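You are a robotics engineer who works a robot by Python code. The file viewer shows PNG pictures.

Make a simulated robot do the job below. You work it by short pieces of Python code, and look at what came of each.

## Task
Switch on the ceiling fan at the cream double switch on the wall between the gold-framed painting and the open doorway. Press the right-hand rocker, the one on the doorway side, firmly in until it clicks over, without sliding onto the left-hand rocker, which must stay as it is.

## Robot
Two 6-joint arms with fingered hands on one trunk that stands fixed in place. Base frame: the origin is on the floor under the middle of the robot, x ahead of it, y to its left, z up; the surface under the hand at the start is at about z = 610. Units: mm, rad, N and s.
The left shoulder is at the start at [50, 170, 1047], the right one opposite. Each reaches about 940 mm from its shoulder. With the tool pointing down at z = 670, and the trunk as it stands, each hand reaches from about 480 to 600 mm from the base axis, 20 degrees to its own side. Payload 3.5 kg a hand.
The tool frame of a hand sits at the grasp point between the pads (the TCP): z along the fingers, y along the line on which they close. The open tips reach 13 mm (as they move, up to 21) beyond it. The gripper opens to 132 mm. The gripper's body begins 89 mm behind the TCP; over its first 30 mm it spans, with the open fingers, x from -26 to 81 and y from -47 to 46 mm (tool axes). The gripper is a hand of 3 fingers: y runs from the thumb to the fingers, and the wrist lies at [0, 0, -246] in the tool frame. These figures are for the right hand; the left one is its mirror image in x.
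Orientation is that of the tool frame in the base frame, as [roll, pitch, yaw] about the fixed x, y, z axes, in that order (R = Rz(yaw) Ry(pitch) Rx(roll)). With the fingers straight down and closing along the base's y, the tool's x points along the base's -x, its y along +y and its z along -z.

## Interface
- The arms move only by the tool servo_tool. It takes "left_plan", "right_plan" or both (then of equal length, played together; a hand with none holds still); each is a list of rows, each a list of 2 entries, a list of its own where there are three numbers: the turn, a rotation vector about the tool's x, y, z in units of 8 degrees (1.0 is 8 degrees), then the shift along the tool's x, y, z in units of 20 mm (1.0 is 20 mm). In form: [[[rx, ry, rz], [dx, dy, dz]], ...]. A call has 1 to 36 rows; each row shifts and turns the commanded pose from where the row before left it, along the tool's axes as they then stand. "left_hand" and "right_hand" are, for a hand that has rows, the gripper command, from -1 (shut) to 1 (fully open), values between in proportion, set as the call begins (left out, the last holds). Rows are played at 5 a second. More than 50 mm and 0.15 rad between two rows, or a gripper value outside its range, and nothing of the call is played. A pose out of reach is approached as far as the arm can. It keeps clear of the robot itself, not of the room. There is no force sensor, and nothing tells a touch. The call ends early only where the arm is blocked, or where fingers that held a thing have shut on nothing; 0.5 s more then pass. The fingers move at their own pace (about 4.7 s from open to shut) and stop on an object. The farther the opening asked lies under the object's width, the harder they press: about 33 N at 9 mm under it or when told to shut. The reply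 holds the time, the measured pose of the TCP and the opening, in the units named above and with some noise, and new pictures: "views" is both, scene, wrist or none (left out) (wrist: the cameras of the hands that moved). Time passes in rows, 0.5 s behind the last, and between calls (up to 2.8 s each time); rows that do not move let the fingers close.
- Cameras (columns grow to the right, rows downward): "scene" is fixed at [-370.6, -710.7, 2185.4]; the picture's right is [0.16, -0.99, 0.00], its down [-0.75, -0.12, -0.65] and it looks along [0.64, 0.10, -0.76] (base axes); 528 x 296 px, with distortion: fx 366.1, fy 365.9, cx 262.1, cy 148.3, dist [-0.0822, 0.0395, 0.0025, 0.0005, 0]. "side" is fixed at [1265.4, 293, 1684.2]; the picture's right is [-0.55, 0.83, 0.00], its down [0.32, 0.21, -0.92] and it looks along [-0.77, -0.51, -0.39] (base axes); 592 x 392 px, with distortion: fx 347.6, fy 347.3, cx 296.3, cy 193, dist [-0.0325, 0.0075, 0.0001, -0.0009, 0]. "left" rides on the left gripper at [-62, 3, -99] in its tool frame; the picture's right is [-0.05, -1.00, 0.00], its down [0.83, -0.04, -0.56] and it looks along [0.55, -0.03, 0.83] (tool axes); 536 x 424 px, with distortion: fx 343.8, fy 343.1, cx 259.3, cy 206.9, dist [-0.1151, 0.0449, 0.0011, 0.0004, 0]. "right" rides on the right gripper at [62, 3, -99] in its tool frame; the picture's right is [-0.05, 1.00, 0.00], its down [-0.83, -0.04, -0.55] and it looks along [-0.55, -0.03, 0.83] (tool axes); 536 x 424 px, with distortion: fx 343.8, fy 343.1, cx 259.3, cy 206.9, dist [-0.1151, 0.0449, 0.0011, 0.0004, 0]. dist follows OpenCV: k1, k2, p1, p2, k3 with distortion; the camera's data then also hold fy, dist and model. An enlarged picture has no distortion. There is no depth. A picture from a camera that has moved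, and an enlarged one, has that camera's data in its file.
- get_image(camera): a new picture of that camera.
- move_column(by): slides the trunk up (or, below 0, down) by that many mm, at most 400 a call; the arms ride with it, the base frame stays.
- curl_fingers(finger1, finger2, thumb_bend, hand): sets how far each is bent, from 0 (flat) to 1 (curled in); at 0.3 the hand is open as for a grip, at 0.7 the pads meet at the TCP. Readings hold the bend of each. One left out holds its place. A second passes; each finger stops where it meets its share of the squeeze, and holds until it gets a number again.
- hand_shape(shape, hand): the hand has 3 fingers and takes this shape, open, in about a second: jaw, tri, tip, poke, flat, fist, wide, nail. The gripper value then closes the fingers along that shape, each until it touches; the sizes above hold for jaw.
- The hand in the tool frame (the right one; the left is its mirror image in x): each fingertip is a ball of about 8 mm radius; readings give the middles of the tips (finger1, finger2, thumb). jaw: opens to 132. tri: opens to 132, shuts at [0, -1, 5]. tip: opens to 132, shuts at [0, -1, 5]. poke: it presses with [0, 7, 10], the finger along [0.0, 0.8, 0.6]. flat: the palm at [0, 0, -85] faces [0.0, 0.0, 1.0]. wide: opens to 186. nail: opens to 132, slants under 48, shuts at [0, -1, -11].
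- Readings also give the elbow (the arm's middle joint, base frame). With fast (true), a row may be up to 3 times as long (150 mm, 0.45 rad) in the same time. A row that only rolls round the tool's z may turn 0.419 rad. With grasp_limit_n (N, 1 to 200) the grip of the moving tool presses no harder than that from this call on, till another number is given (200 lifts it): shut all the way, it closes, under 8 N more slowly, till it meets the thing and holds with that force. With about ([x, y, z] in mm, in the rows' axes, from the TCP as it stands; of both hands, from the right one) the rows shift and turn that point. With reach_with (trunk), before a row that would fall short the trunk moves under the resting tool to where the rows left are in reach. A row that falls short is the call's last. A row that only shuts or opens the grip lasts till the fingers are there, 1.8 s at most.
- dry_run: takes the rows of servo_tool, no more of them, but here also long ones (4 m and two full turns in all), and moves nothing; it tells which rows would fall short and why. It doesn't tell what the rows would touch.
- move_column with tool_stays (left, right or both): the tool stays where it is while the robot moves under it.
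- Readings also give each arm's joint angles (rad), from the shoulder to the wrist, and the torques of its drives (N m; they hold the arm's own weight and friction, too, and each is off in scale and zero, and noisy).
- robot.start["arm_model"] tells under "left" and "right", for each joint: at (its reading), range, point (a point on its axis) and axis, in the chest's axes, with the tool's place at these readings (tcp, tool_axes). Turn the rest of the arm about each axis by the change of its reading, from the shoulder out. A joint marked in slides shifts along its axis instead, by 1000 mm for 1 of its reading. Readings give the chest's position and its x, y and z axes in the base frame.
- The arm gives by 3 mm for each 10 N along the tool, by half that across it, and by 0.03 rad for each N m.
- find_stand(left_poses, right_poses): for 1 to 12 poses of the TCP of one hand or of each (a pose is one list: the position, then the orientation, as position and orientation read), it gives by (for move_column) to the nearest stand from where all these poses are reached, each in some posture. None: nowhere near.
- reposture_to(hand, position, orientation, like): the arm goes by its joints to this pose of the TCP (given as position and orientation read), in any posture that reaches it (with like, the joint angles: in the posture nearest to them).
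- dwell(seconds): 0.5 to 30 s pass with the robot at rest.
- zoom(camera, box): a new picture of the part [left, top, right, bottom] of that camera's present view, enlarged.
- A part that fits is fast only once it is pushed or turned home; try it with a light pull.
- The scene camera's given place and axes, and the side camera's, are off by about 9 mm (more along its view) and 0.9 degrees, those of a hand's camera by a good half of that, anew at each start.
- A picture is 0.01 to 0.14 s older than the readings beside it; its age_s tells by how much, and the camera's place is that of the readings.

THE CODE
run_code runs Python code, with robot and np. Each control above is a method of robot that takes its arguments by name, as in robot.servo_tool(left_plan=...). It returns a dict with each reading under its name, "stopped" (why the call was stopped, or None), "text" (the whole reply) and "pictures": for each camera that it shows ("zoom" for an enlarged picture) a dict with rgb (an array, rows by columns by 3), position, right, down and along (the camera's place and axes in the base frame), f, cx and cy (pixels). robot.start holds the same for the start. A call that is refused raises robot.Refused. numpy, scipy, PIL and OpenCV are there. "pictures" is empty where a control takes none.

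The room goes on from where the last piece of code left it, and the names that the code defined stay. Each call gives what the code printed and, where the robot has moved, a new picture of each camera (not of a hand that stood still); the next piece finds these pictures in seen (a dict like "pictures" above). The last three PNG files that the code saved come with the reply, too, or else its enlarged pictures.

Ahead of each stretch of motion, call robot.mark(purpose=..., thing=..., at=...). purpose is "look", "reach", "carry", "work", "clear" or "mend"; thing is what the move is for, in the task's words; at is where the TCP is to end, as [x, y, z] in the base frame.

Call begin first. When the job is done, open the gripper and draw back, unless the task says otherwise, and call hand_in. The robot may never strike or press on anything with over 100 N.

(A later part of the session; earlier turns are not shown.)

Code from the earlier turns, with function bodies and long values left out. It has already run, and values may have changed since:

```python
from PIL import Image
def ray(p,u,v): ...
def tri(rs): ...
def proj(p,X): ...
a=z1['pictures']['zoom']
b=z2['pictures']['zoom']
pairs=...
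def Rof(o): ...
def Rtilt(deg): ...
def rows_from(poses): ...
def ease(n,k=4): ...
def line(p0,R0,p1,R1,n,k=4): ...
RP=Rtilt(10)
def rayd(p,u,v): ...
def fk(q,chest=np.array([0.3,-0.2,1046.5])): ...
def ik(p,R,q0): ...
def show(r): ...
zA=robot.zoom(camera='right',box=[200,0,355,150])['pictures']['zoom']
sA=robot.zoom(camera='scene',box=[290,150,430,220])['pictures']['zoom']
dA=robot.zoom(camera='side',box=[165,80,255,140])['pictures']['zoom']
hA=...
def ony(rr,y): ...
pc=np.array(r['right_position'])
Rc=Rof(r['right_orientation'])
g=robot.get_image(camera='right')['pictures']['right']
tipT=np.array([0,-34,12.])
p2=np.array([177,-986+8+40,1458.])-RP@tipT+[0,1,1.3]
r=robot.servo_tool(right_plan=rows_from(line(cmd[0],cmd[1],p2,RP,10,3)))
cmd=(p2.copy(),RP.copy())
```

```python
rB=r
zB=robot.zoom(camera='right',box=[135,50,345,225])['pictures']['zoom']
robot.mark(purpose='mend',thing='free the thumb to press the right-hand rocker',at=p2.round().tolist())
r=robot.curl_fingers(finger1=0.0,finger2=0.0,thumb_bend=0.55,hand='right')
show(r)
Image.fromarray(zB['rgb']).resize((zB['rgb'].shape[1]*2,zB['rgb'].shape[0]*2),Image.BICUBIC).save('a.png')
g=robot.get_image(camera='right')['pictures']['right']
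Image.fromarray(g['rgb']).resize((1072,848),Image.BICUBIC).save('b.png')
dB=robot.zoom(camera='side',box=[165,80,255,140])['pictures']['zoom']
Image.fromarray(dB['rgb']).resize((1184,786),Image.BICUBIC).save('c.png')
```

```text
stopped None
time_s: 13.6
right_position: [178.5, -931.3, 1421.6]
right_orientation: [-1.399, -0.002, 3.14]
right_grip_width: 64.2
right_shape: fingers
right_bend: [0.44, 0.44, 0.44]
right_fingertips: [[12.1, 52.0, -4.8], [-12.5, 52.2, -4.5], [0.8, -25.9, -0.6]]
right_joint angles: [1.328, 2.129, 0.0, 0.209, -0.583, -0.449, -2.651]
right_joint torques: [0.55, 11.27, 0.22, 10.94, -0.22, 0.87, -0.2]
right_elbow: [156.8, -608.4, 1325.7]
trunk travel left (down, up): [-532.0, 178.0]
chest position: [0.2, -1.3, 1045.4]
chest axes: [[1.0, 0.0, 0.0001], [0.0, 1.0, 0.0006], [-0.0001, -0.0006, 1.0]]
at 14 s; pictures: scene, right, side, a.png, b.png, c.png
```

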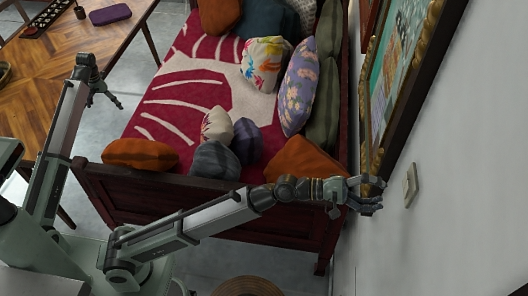

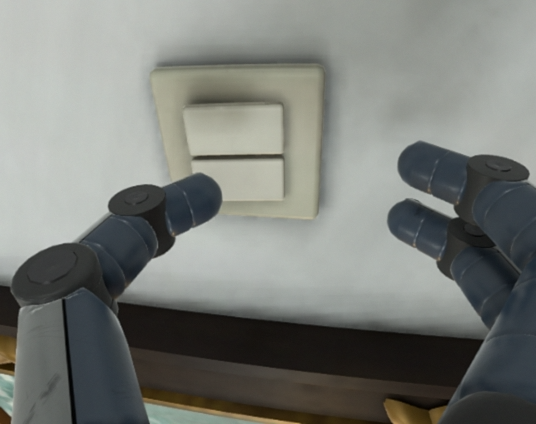

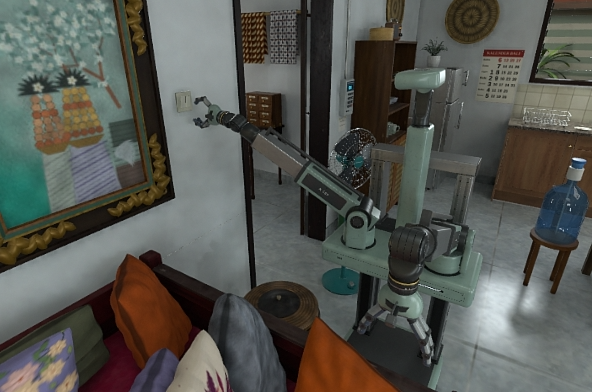

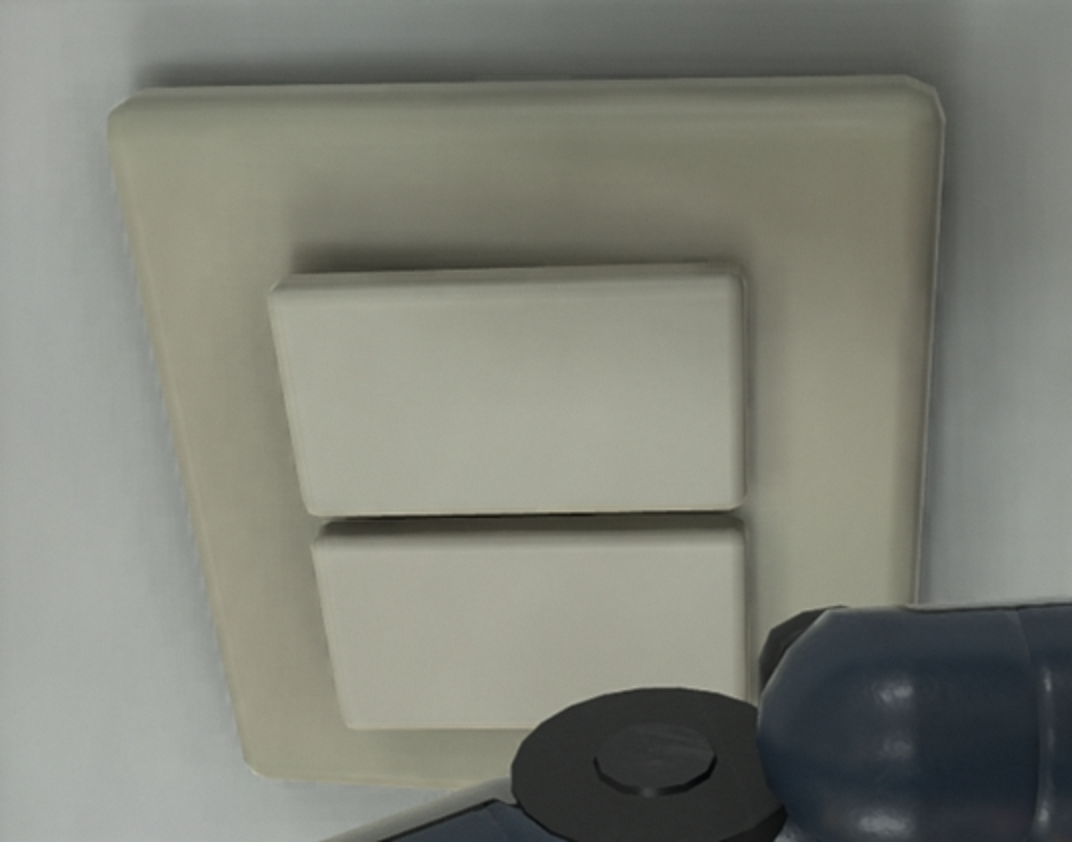

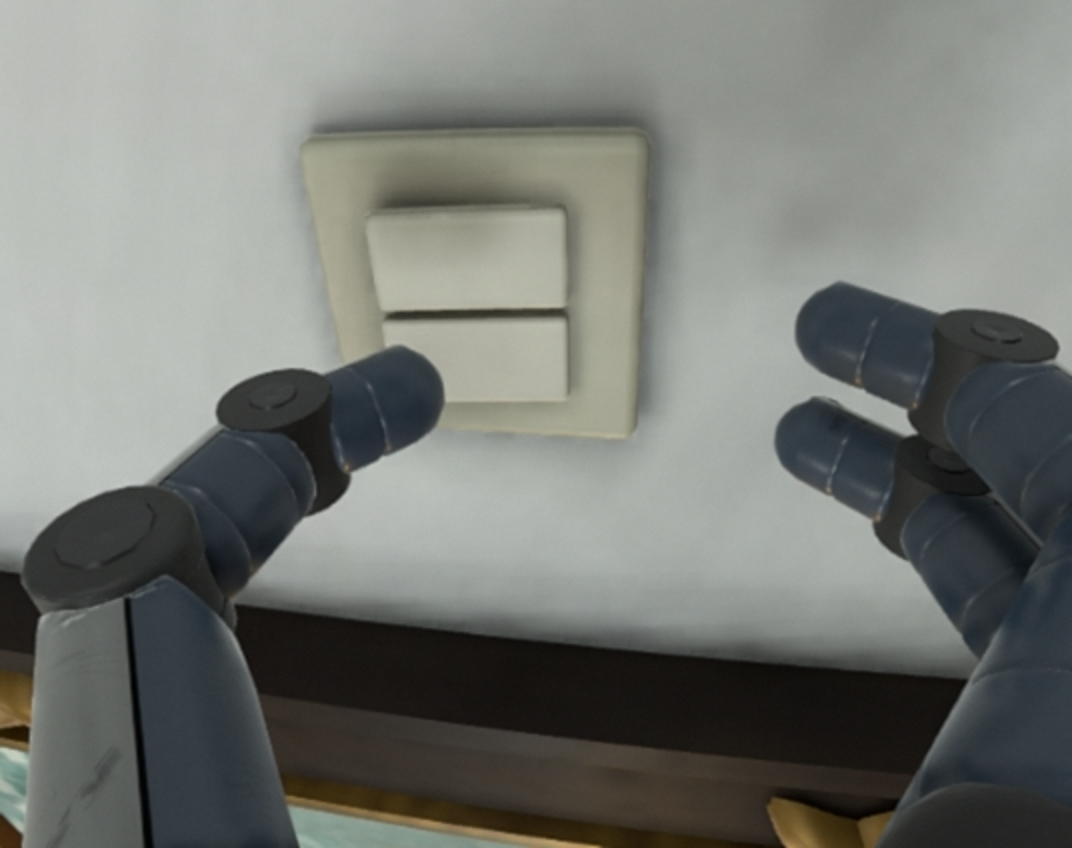

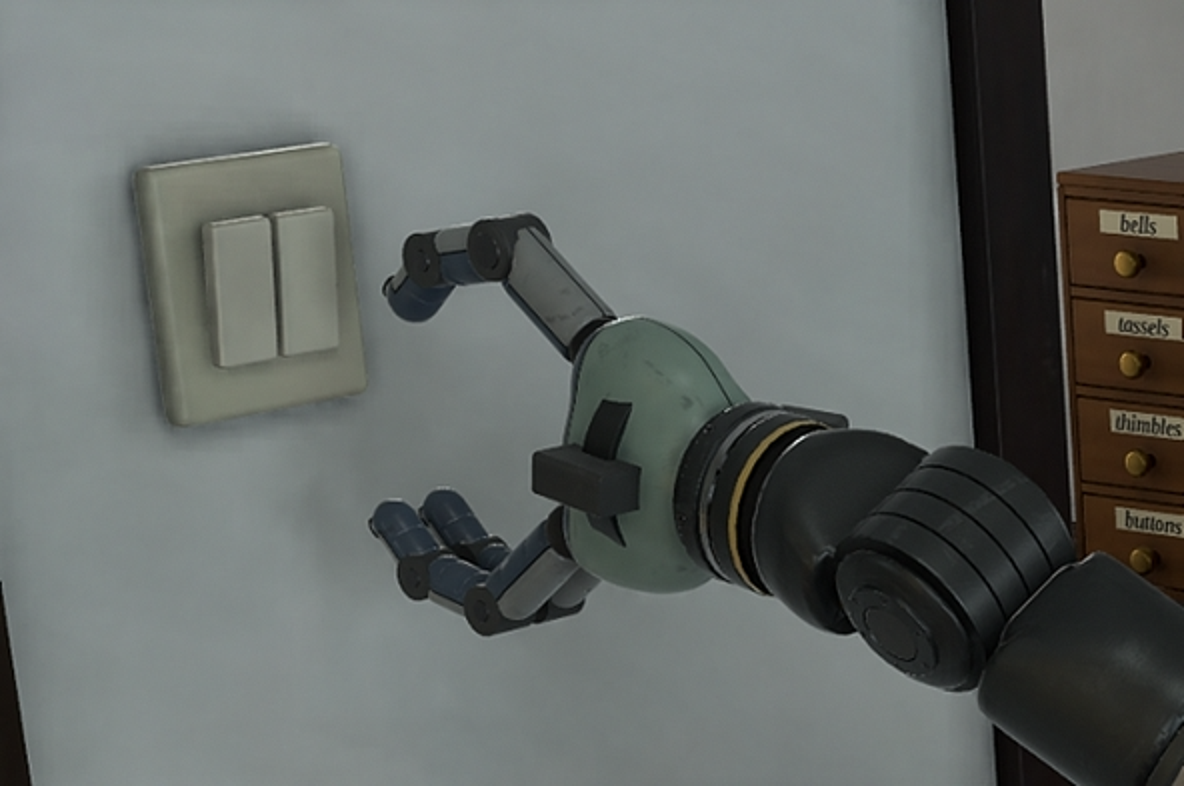

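```python
hB={'R TR':(279,303),'R TL':(313,512),'R BR':(735,283),'R BL':(735,503),'L TR':(322,548),'L TL':(352,724)}
hA2={'R TR':(342,272),'R TL':(355,465),'R BR':(702,257),'R BL':(697,454),'L TR':(357,497),'L TL':(369,664)}
for k in hB:
    x,e=tri([ray(zA,hA2[k][0]/2,hA2[k][1]/2),ray(zB,hB[k][0]/2,hB[k][1]/2)]);print(k,x.round(1),round(e[0],2))
r=robot.dwell(seconds=1.5)
show(r)
```

```text
R TR [ 164.3 -981.7 1465.4] 0.62
R TL [ 187.9 -983.  1466.1] 0.31
R BR [ 164.5 -988.5 1420.7] 0.41
R BL [ 188.2 -988.7 1420.8] 0.19
L TR [ 192.3 -983.4 1466. ] 0.49
L TL [ 215.5 -983.6 1466.2] 0.41
stopped None
time_s: 15.1
right_position: [178.5, -931.3, 1421.6]
right_orientation: [-1.399, -0.002, 3.14]
right_grip_width: 108.8
right_shape: fingers
right_bend: [0.15, 0.15, 0.43]
right_fingertips: [[11.8, 89.5, -5.0], [-12.0, 89.8, -5.3], [-0.2, -33.0, 3.3]]
right_joint angles: [1.328, 2.129, 0.0, 0.209, -0.581, -0.449, -2.651]
right_joint torques: [0.53, 11.57, 0.19, 10.87, -0.2, 0.88, -0.2]
right_elbow: [156.8, -608.4, 1325.7]
trunk travel left (down, up): [-532.0, 178.0]
chest position: [0.2, -1.3, 1045.4]
chest axes: [[1.0, 0.0, 0.0001], [0.0, 1.0, 0.0006], [-0.0001, -0.0006, 1.0]]
at 15 s; pictures: scene, right, side
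```

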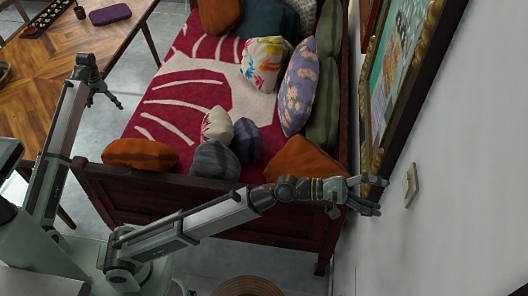

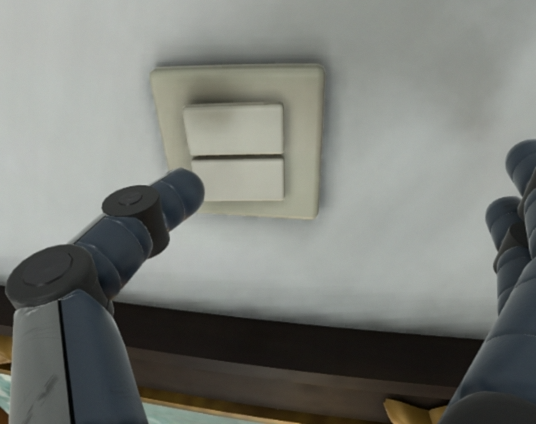

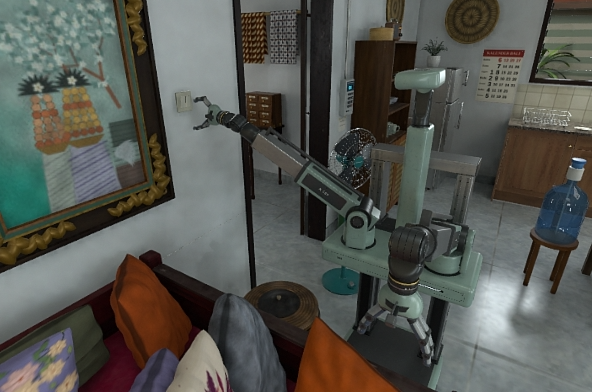

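```python
def cur(r): return np.array(r['right_position']),Rof(r['right_orientation'])
def tips(r):
    p,R=cur(r);return np.array([p+R@t for t in r['right_fingertips']])
pc,Rc=cur(r)
R5=Rtilt(5)
p3=np.array([176,-984+8+14,1457.])-R5@np.array([0,-35,7.])
robot.mark(purpose='reach',thing='right-hand rocker of the cream double switch',at=p3.round().tolist())
r=robot.servo_tool(right_plan=rows_from(line(pc,Rc,p3,R5,6,2)))
show(r);print(p3,tips(r).round(1))
zC=robot.zoom(camera='right',box=[80,60,340,265])['pictures']['zoom']
Image.fromarray(zC['rgb']).resize((zC['rgb'].shape[1]*2,zC['rgb'].shape[0]*2),Image.BICUBIC).save('a.png')
sC=robot.zoom(camera='scene',box=[350,155,440,215])['pictures']['zoom']
Image.fromarray(sC['rgb']).resize((1056,592),Image.BICUBIC).save('b.png')
dC=robot.zoom(camera='side',box=[165,80,255,140])['pictures']['zoom']
Image.fromarray(dC['rgb']).resize((1184,786),Image.BICUBIC).save('c.png')
print(2*proj(zC,tips(r)[2]))
```

```text
stopped None
time_s: 16.9
right_position: [174.1, -957.9, 1422.2]
right_orientation: [-1.478, 0.005, 3.14]
right_grip_width: 110.4
right_shape: fingers
right_bend: [0.0, 0.0, 0.42]
right_fingertips: [[12.7, 103.1, -13.3], [-12.4, 102.5, -12.7], [0.0, -20.7, -6.8]]
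right_joint angles: [1.344, 2.136, 0.0, 0.239, -0.473, -0.52, -2.742]
right_joint torques: [0.53, 11.94, 0.14, 11.41, -0.19, 0.94, -0.21]
right_elbow: [157.1, -629.3, 1348.1]
right joints allow a turn about the tool's z of: [5.76, -0.175]
trunk travel left (down, up): [-532.0, 178.0]
chest position: [0.2, -1.3, 1045.4]
chest axes: [[1.0, 0.0, 0.0001], [0.0, 1.0, 0.0007], [-0.0001, -0.0007, 1.0]]
[ 176.         -958.07708811 1421.52309537] [[ 161.9 -954.2 1318.2]
 [ 187.  -954.8 1319. ]
 [ 174.  -949.2 1442.2]]
[486.3545664 632.2696086]
at 17 s; pictures: scene, right, side, a.png, b.png, c.png
```

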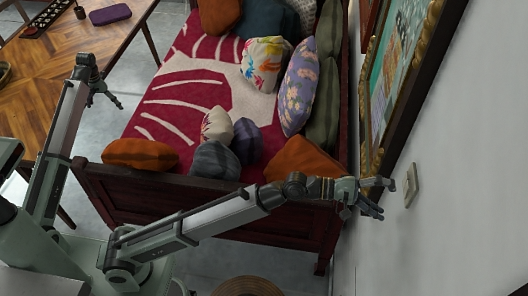

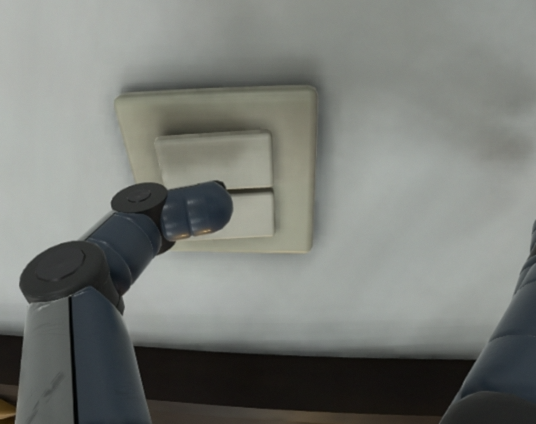

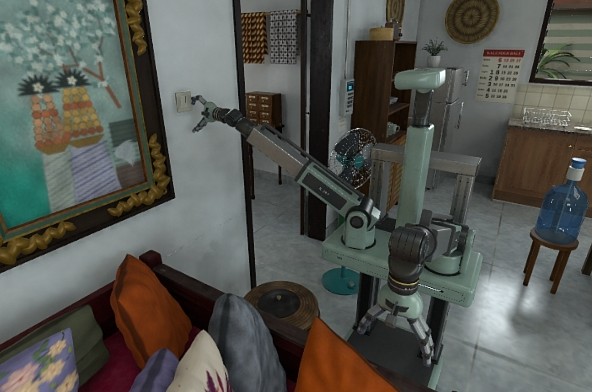

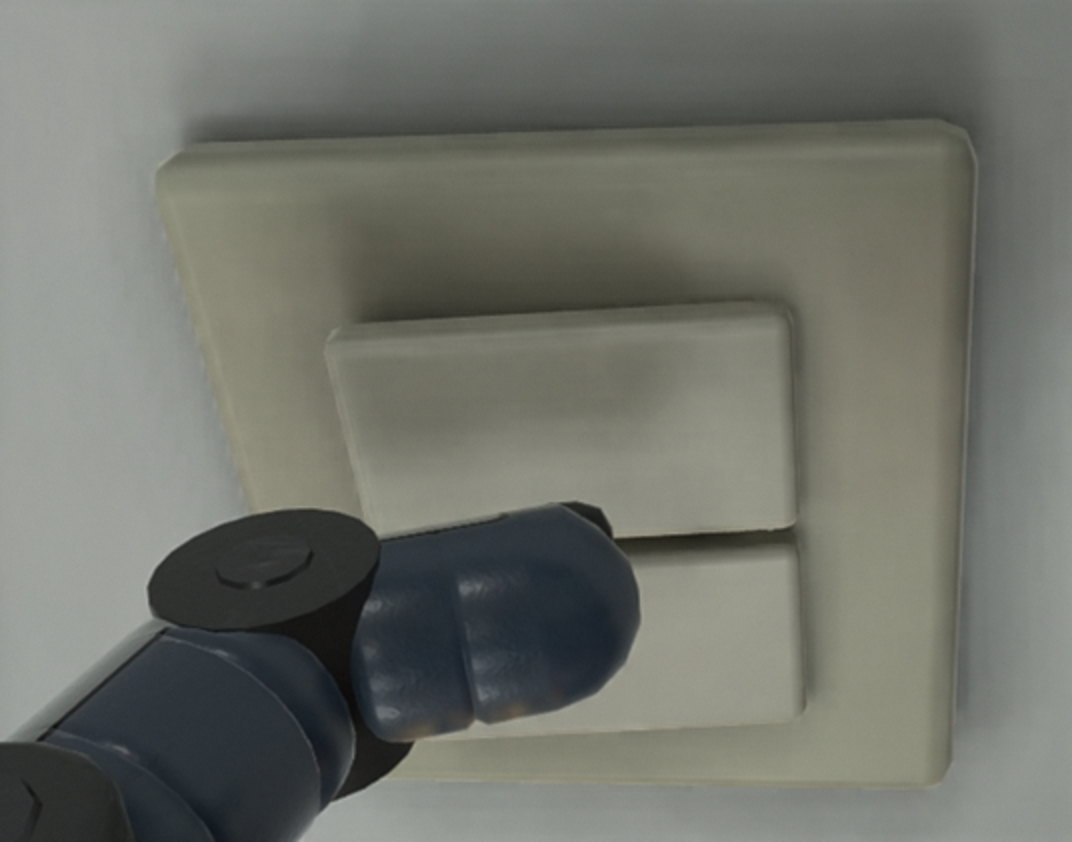

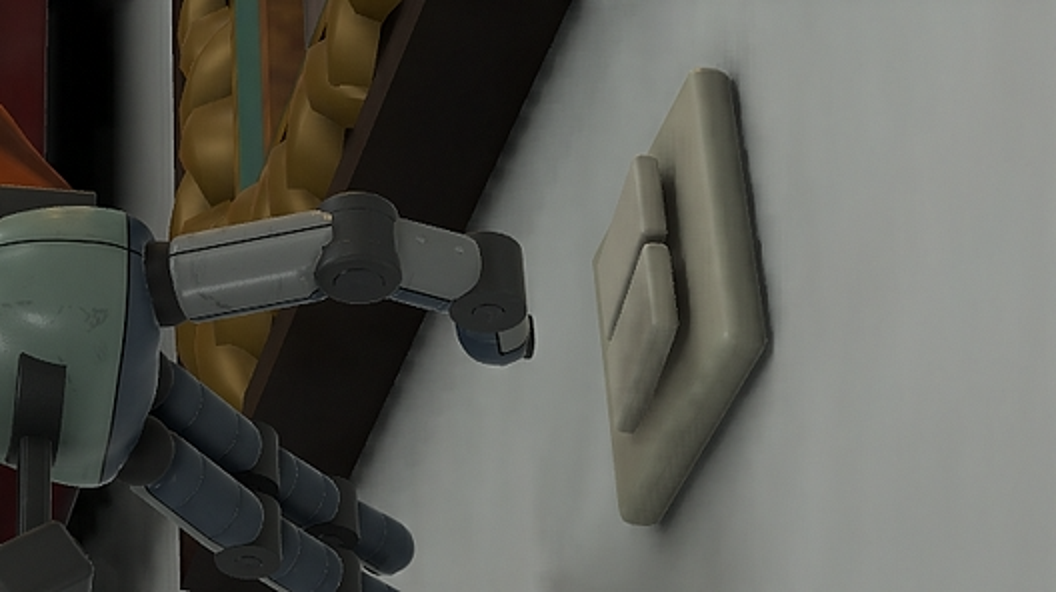

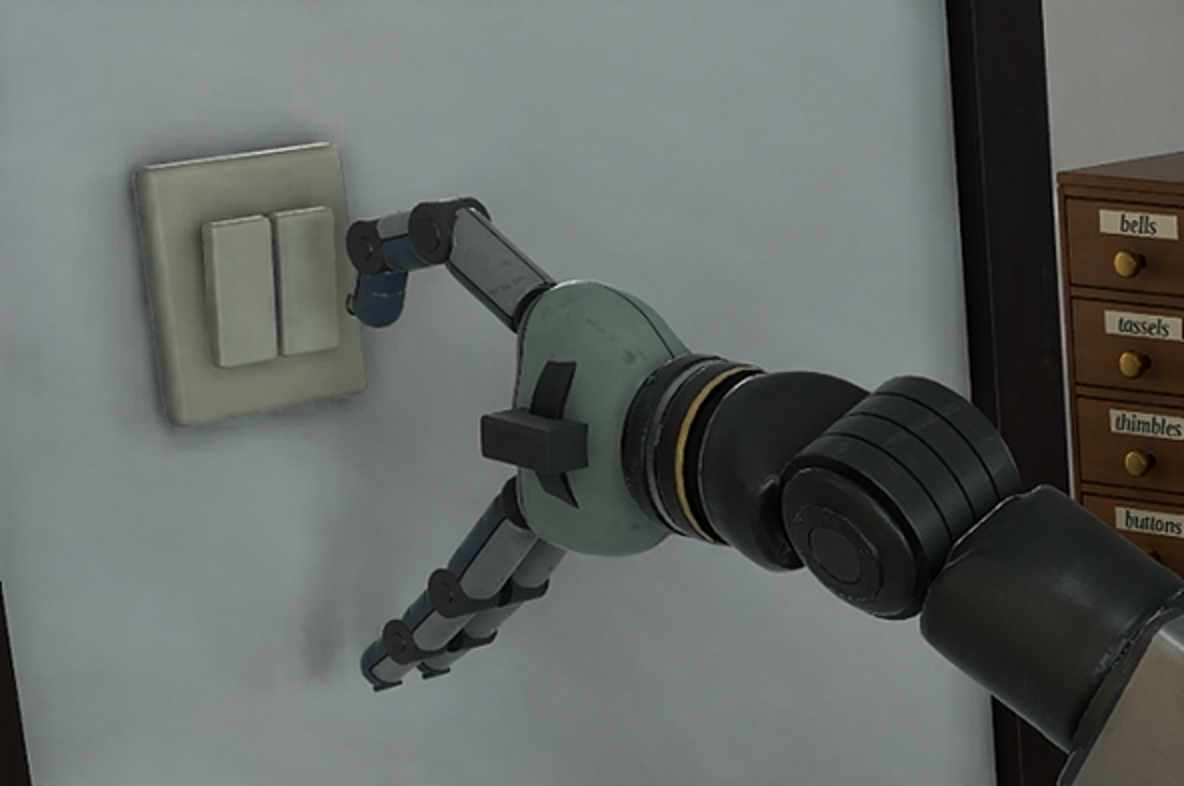

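```python
rC=r
for i in range(3):
    r=robot.dwell(seconds=0.5)
    print(r['time_s'],r['right_bend'],r['right_fingertips'],r['right_position'],r['right_orientation'])
```

```text
17.4 [0.0, 0.0, 0.43] [[12.7, 103.1, -13.3], [-12.4, 102.5, -12.7], [-0.1, -21.0, -8.2]] [174.2, -958.0, 1422.1] [-1.478, 0.005, 3.14]
17.9 [0.0, 0.0, 0.43] [[12.7, 103.1, -13.3], [-12.4, 102.5, -12.7], [-0.1, -21.0, -8.2]] [174.2, -957.9, 1422.1] [-1.478, 0.005, 3.14]
18.4 [0.0, 0.0, 0.43] [[12.7, 103.1, -13.3], [-12.4, 102.5, -12.7], [-0.2, -19.7, -8.8]] [174.2, -957.9, 1422.1] [-1.478, 0.005, 3.14]
at 18 s; pictures: scene, side
```

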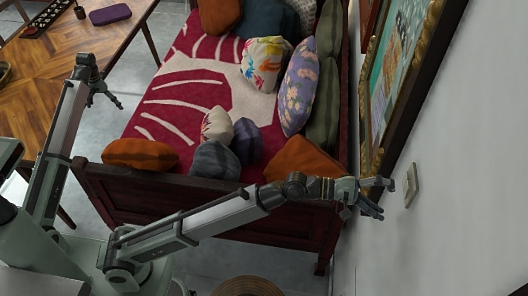

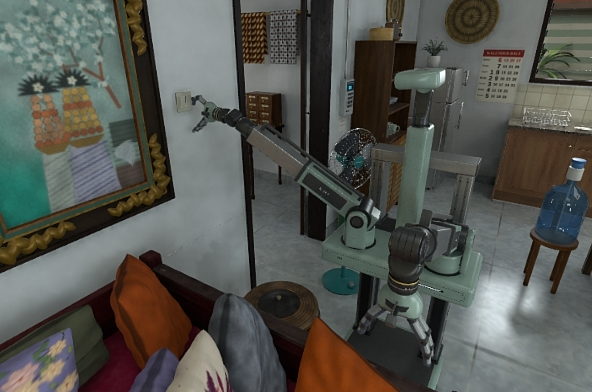

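```python
robot.mark(purpose='mend',thing='set the thumb tip to press the right-hand rocker',at=p3.round().tolist())
r=robot.curl_fingers(thumb_bend=0.45,hand='right')
show(r);print(tips(r).round(1))
def looks():
    global zC,sC,dC
    zC=robot.zoom(camera='right',box=[60,60,340,280])['pictures']['zoom']
    Image.fromarray(zC['rgb']).resize((zC['rgb'].shape[1]*2,zC['rgb'].shape[0]*2),Image.BICUBIC).save('a.png')
    sC=robot.zoom(camera='scene',box=[350,155,440,215])['pictures']['zoom']
    Image.fromarray(sC['rgb']).resize((1056,592),Image.BICUBIC).save('b.png')
    dC=robot.zoom(camera='side',box=[165,80,255,140])['pictures']['zoom']
    Image.fromarray(dC['rgb']).resize((1184,786),Image.BICUBIC).save('c.png')
looks();print(2*proj(zC,tips(r)[2]))
```

```text
stopped None
time_s: 19.9
right_position: [174.2, -957.9, 1422.1]
right_orientation: [-1.478, 0.005, 3.14]
right_grip_width: 125.5
right_shape: fingers
right_bend: [0.0, 0.0, 0.4]
right_fingertips: [[12.7, 103.1, -13.3], [-12.4, 102.5, -12.7], [0.0, -36.3, -5.1]]
right_joint angles: [1.344, 2.136, 0.0, 0.239, -0.473, -0.52, -2.74]
right_joint torques: [0.78, 12.03, 0.2, 10.9, -0.21, 0.92, -0.21]
right_elbow: [157.1, -629.3, 1348.1]
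trunk travel left (down, up): [-532.0, 178.0]
chest position: [0.2, -1.3, 1045.4]
chest axes: [[1.0, 0.0, 0.0001], [0.0, 1.0, 0.0007], [-0.0001, -0.0007, 1.0]]
[[ 162.  -954.2 1318.1]
 [ 187.1 -954.8 1318.9]
 [ 174.  -949.5 1457.8]]
[361.86092934 585.67492157]
at 20 s; pictures: scene, right, side, a.png, b.png, c.png
```

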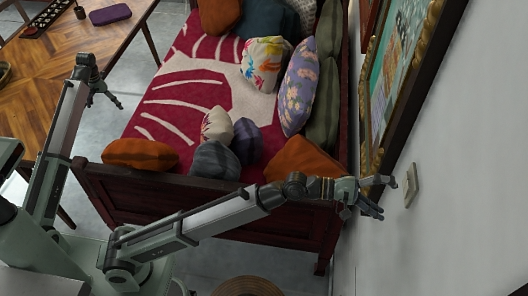

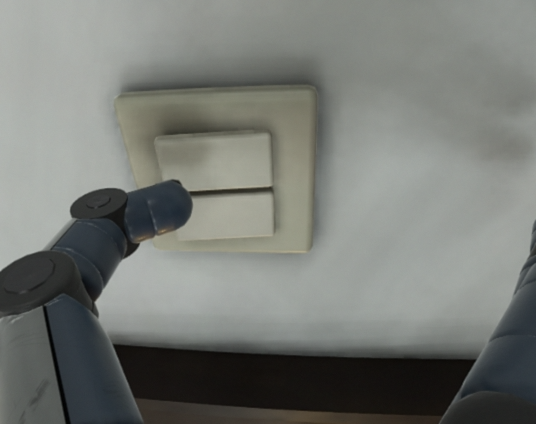

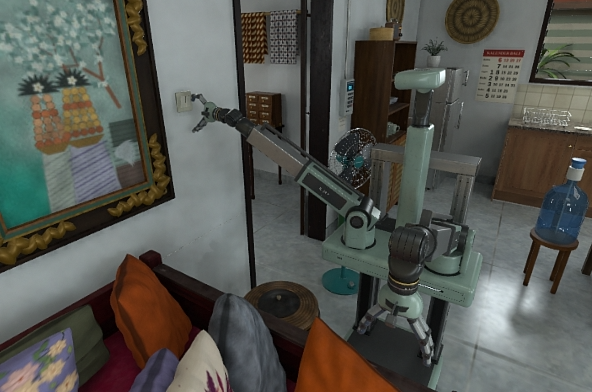

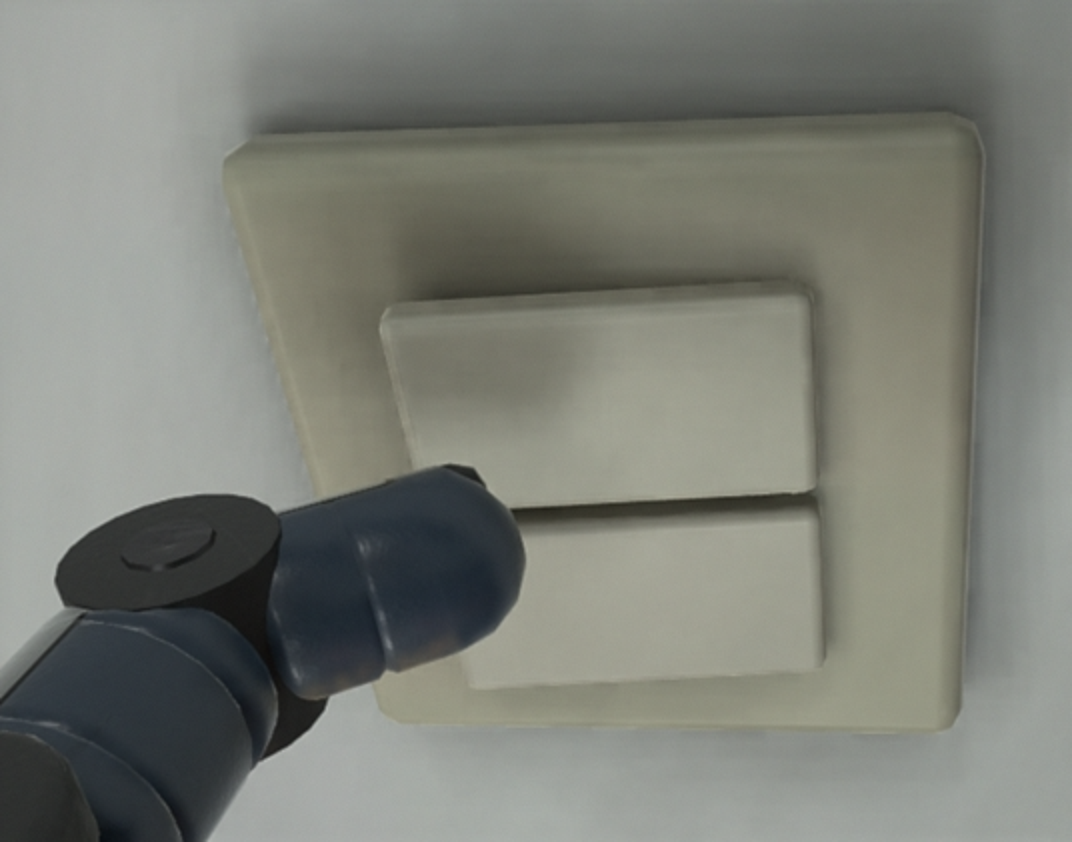

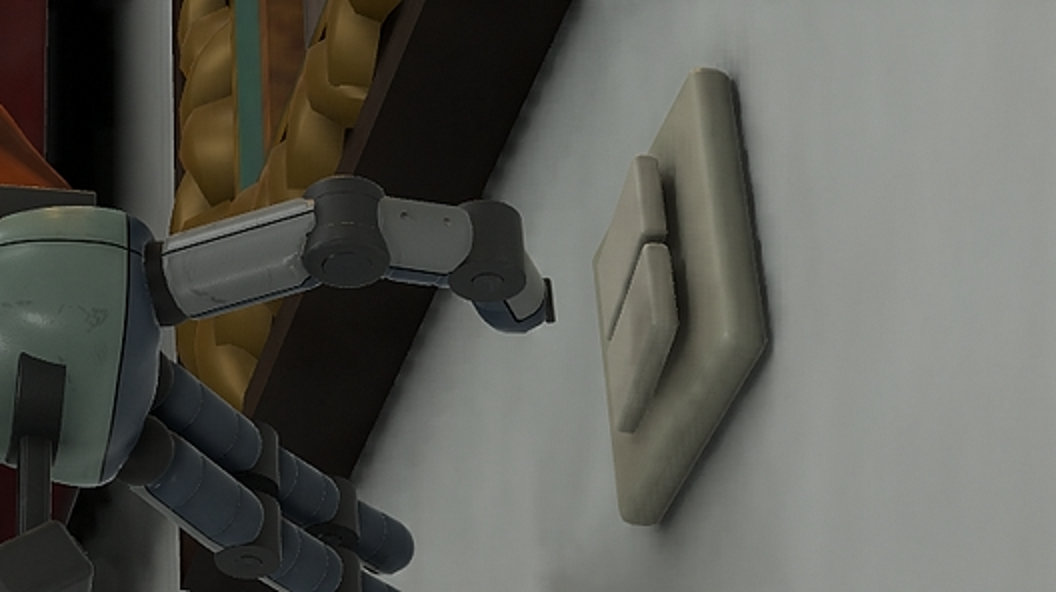

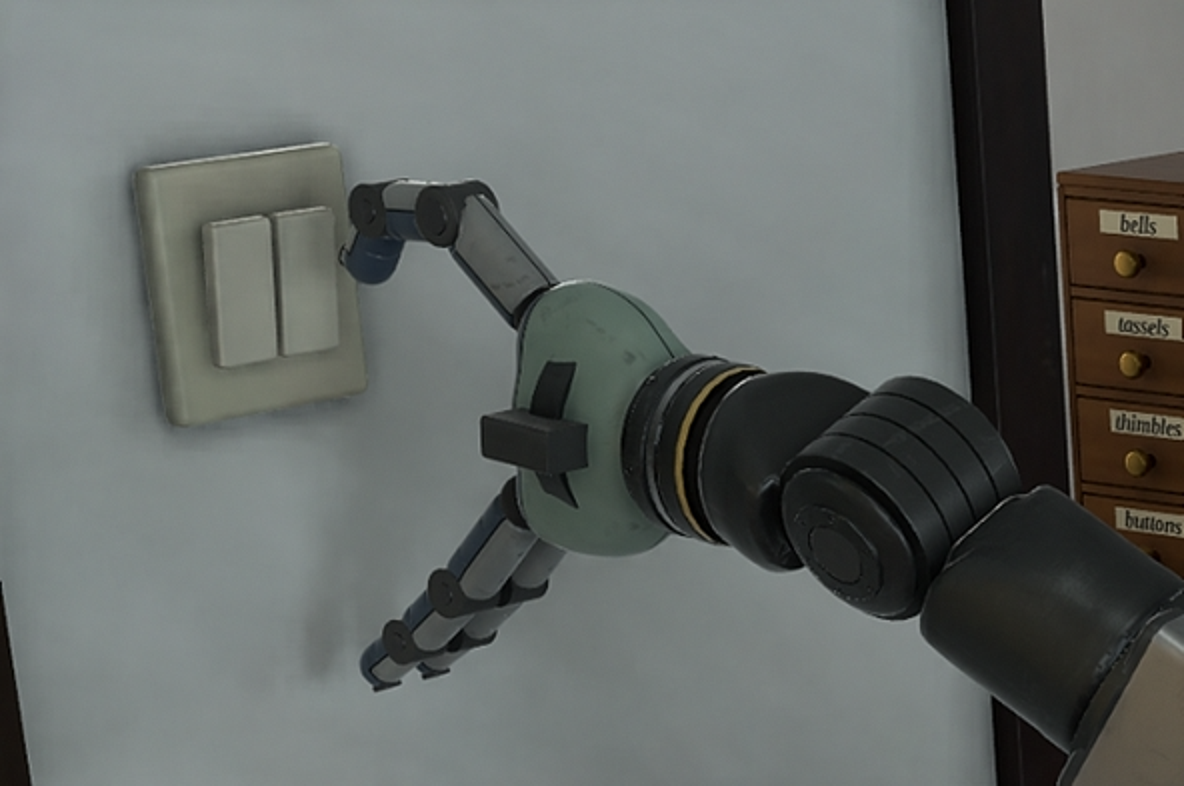

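```python
def rr(p,u,v): return ray(p,u/2,v/2)
print('R TR (scene+hand)',tri([rr(sC,659,322),rr(zC,388,330)]))
print('R TL (scene+hand)',tri([rr(sC,648,246),rr(zB,313,512)]))
print('R BR (scene+hand)',tri([rr(sC,620,428),rr(zC,803,300)]))
print('nail near end (scene+hand)',tri([rr(sC,553,322),rr(zC,473,466)]))
print('nail far end (scene+side)',tri([rr(sC,550,279),rr(dC,340,261)]))
print('R TL (scene+side)',tri([rr(sC,648,246),rr(dC,277,216)]))
print('R TR (scene+side)',tri([rr(sC,659,322),rr(dC,331,210)]))
print('plate TR front',tri([rr(sC,729,339),rr(zC,238,185)]),'wall',tri([rr(sC,767,341),rr(zC,255,136)]))
```

```text
R TR (scene+hand) (array([ 166.51746028, -982.03431246, 1466.50265213]), [np.float64(3.4108793829695823), np.float64(3.4108793829695103)])
R TL (scene+hand) (array([ 190.03026896, -981.44433082, 1466.78976423]), [np.float64(2.6918319186877704), np.float64(2.691831918688054)])
R BR (scene+hand) (array([ 165.30190998, -985.31297392, 1421.41648899]), [np.float64(3.481715956347885), np.float64(3.4817159563479114)])
nail near end (scene+hand) (array([ 172.76159225, -961.80950107, 1452.32292471]), [np.float64(3.9038335675081313), np.float64(3.903833567508268)])
nail far end (scene+side) (array([ 195.58836897, -966.75760999, 1460.59114223]), [np.float64(11.733284795236205), np.float64(11.733284795236294)])
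R TL (scene+side) (array([ 201.26895059, -988.19361197, 1473.61481232]), [np.float64(13.173253245686817), np.float64(13.173253245687027)])
R TR (scene+side) (array([ 177.87014738, -988.31021518, 1473.52976915]), [np.float64(12.78768440683842), np.float64(12.787684406838022)])
plate TR front (array([ 152.23878802, -991.1727956 , 1483.30677859]), [np.float64(2.599351045068773), np.float64(2.599351045068666)]) wall (array([ 150.29737297, -999.5168065 , 1485.01182991]), [np.float64(3.869205449362776), np.float64(3.8692054493626955)])
at 20 s; pictures: none, as the robot has not moved
```

```python
pc,Rc=cur(r)
def shift(ds):
    pc,Rc=cur(r)
    return [[[0,0,0],(Rc.T@np.array(d,float)/20).tolist()] for d in ds]
ds=[[0,-6,2],[0,-6,2],[0,-5,.5],[0,-4,0],[0,-3,0],[0,-2,0],[0,-2,0],[0,0,0]]
print(robot.dry_run(right_plan=shift(ds))['text'])
robot.mark(purpose='work',thing='right-hand rocker of the cream double switch',at=(pc+np.sum(ds,0)).round().tolist())
r=robot.servo_tool(right_plan=shift(ds))
show(r);print(pc+np.sum(ds,0),tips(r).round(1))
looks()
```

```text
every row is in reach
right fingertips at the last pose, as now bent (base frame): [[163.0, -983.0, 1323.0], [187.0, -983.0, 1323.0], [175.0, -978.0, 1462.0]]
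stopped None
time_s: 21.7
right_position: [175.9, -984.6, 1426.2]
right_orientation: [-1.476, 0.006, 3.141]
right_grip_width: 127.7
right_shape: fingers
right_bend: [0.0, 0.0, 0.41]
right_fingertips: [[12.7, 103.1, -13.3], [-12.4, 102.5, -12.7], [-0.2, -39.7, -8.2]]
right_joint angles: [1.354, 2.119, 0.0, 0.264, -0.468, -0.496, -2.74]
right_joint torques: [1.5, 11.3, 0.36, 14.48, -0.2, 0.96, -0.24]
right_elbow: [157.8, -651.1, 1349.2]
right joints allow a turn about the tool's z of: [5.76, -0.175]
trunk travel left (down, up): [-532.0, 178.0]
chest position: [0.2, -0.9, 1045.4]
chest axes: [[1.0, 0.0001, 0.0001], [-0.0001, 1.0, 0.0003], [-0.0001, -0.0003, 1.0]]
[ 174.2 -985.9 1426.6] [[ 163.8 -981.1 1322.2]
 [ 188.9 -981.7 1323. ]
 [ 175.9 -972.7 1464.9]]
at 24 s; pictures: scene, right, side, a.png, b.png, c.png
```

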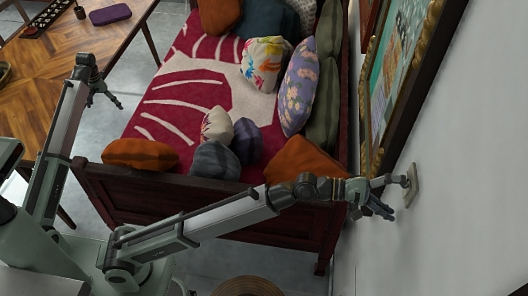

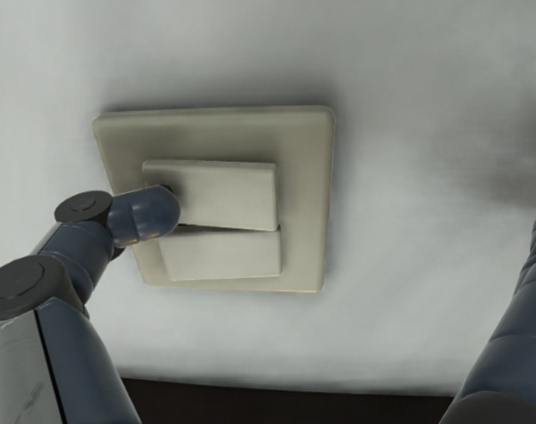

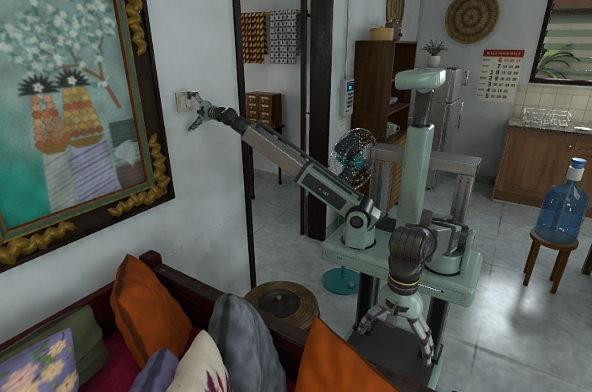

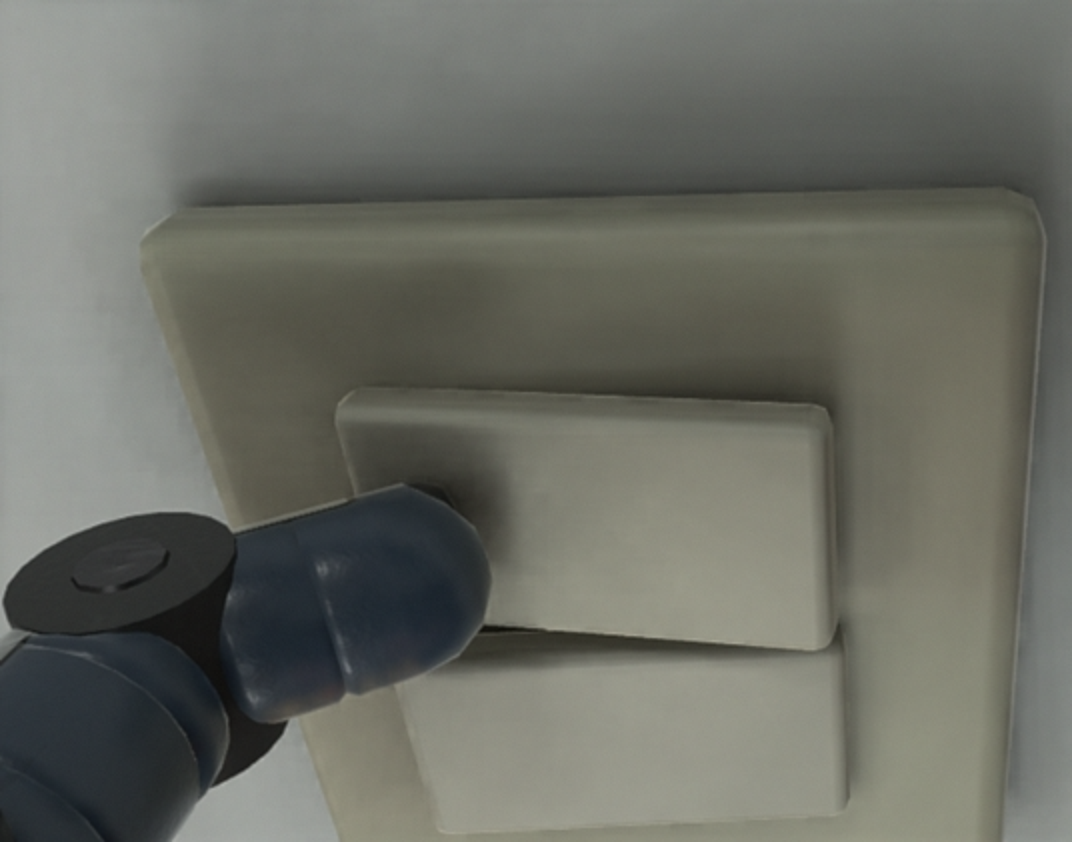

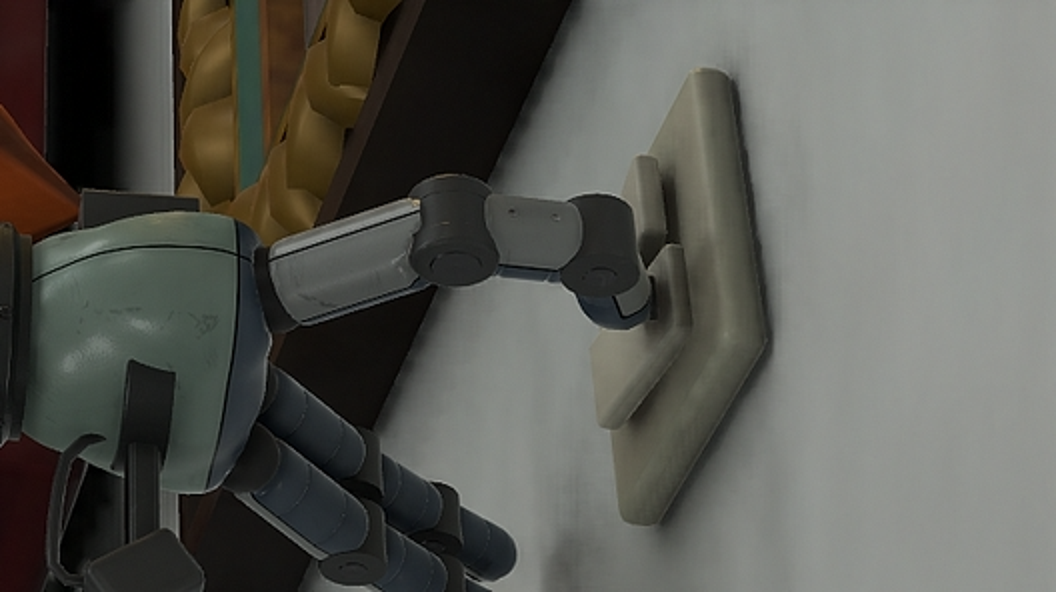

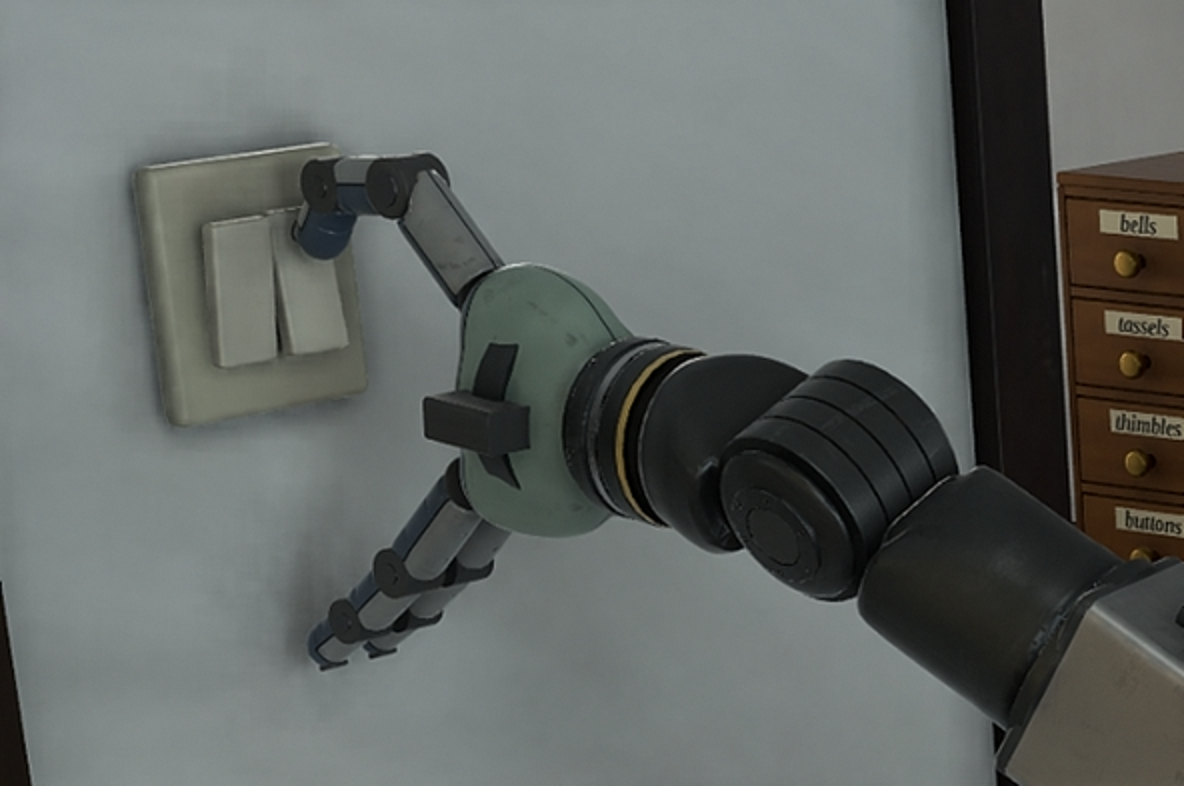

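```python
pc,Rc=cur(r)
ds=[[0,d,0] for d in (6,14,24,30,30,24,15,7)]
t=robot.dry_run(right_plan=shift(ds))['text'];print(t)
assert t.startswith('every row')
robot.mark(purpose='clear',thing='cream double switch',at=(pc+np.sum(ds,0)).round().tolist())
r=robot.servo_tool(right_plan=shift(ds))
show(r)
e1=robot.zoom(camera='scene',box=[380,155,440,215])['pictures']['zoom']
e2=robot.zoom(camera='side',box=[158,77,208,127])['pictures']['zoom']
Image.fromarray(np.hstack([a['rgb'][20:280,190:340],e1['rgb'][20:280,190:340]])).resize((900,780),Image.BICUBIC).save('a.png')
Image.fromarray(np.hstack([b['rgb'][90:300,210:390],e2['rgb'][90:300,210:390]])).resize((1080,630),Image.BICUBIC).save('b.png')
```

```text
every row is in reach
right fingertips at the last pose, as now bent (base frame): [[163.0, -833.0, 1324.0], [187.0, -833.0, 1324.0], [175.0, -825.0, 1466.0]]
stopped None
time_s: 28.4
right_position: [175.6, -837.5, 1427.5]
right_orientation: [-1.479, 0.007, -3.141]
right_grip_width: 129.6
right_shape: fingers
right_bend: [0.0, 0.0, 0.41]
right_fingertips: [[12.7, 103.1, -13.3], [-12.4, 102.5, -12.7], [0.2, -40.1, -7.3]]
right_joint angles: [1.279, 2.255, 0.0, 0.147, -0.496, -0.648, -2.758]
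right_joint torques: [0.16, 9.65, 0.32, 13.27, -0.25, 0.84, -0.2]
right_elbow: [156.9, -515.3, 1343.7]
right joints allow a turn about the tool's z of: [5.76, -0.175]
trunk travel left (down, up): [-532.0, 178.0]
chest position: [0.2, -1.1, 1045.4]
chest axes: [[1.0, 0.0, 0.0001], [0.0, 1.0, 0.0005], [-0.0001, -0.0005, 1.0]]
at 30 s; pictures: scene, right, side, a.png, b.png
```

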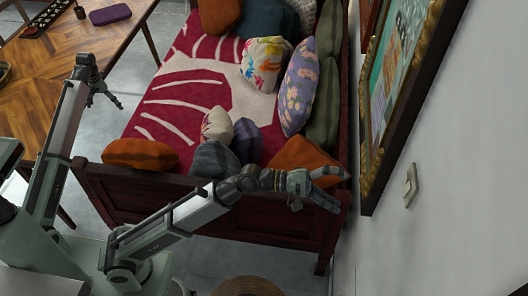

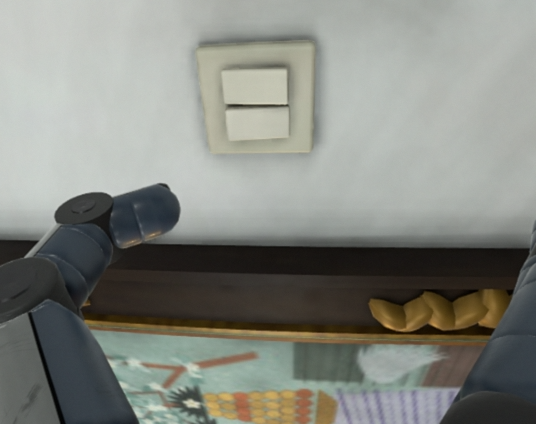

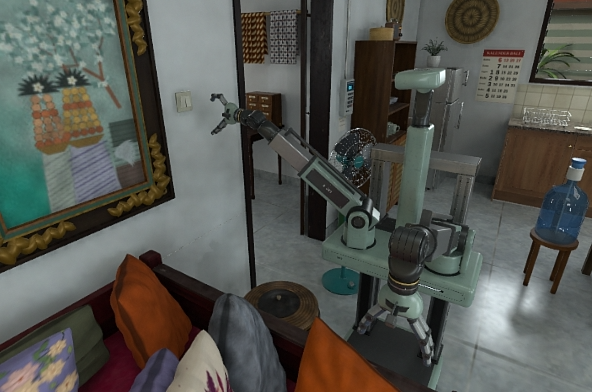

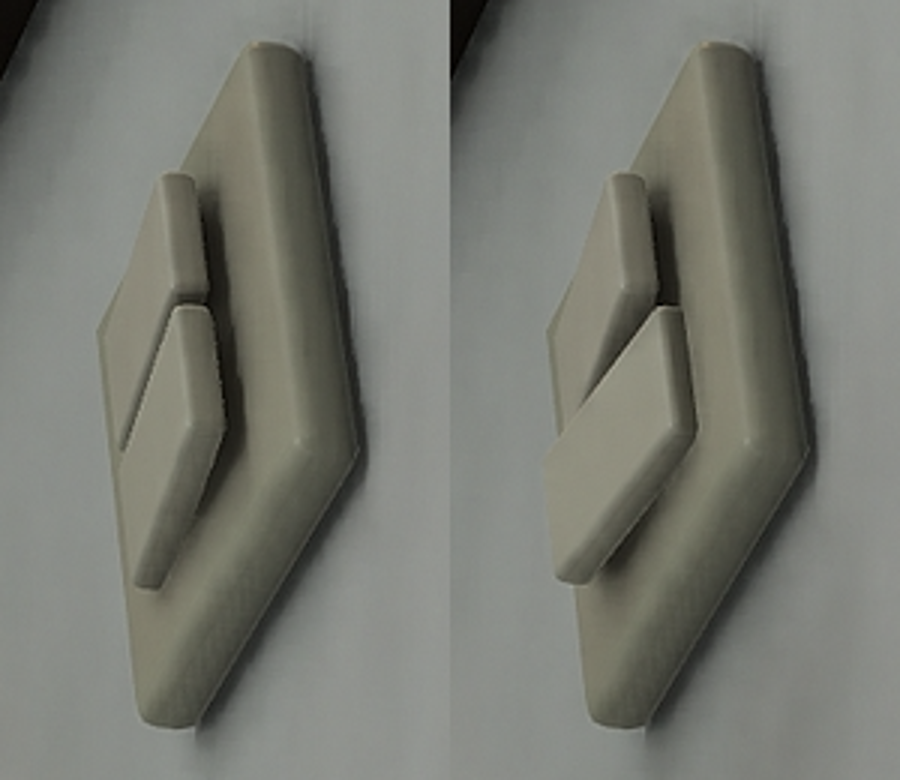

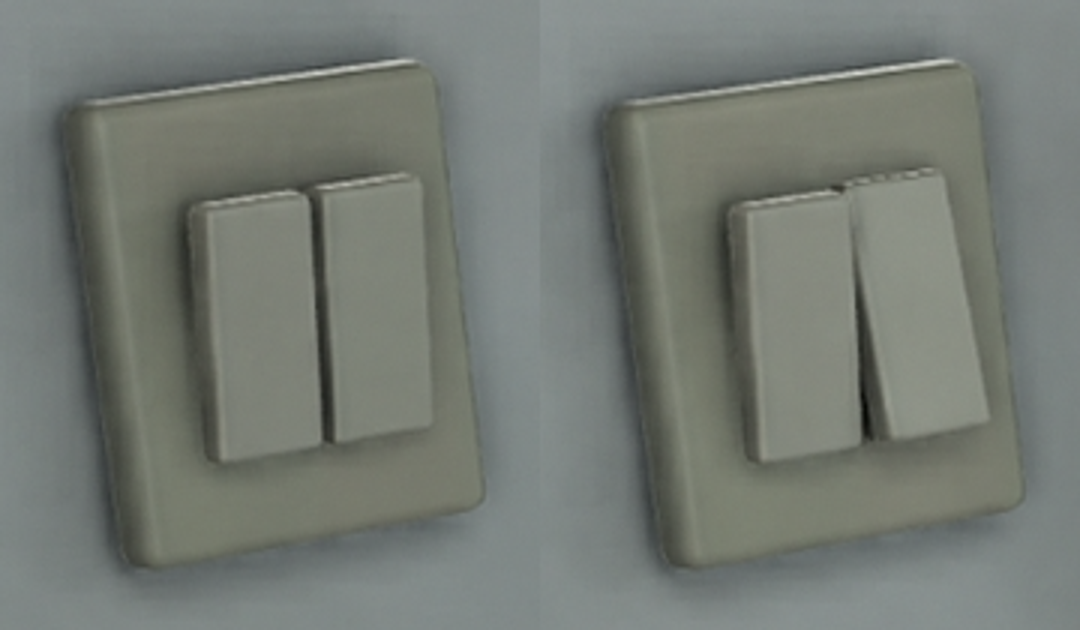

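Request:
hand_in()

```text
Handed in.
```

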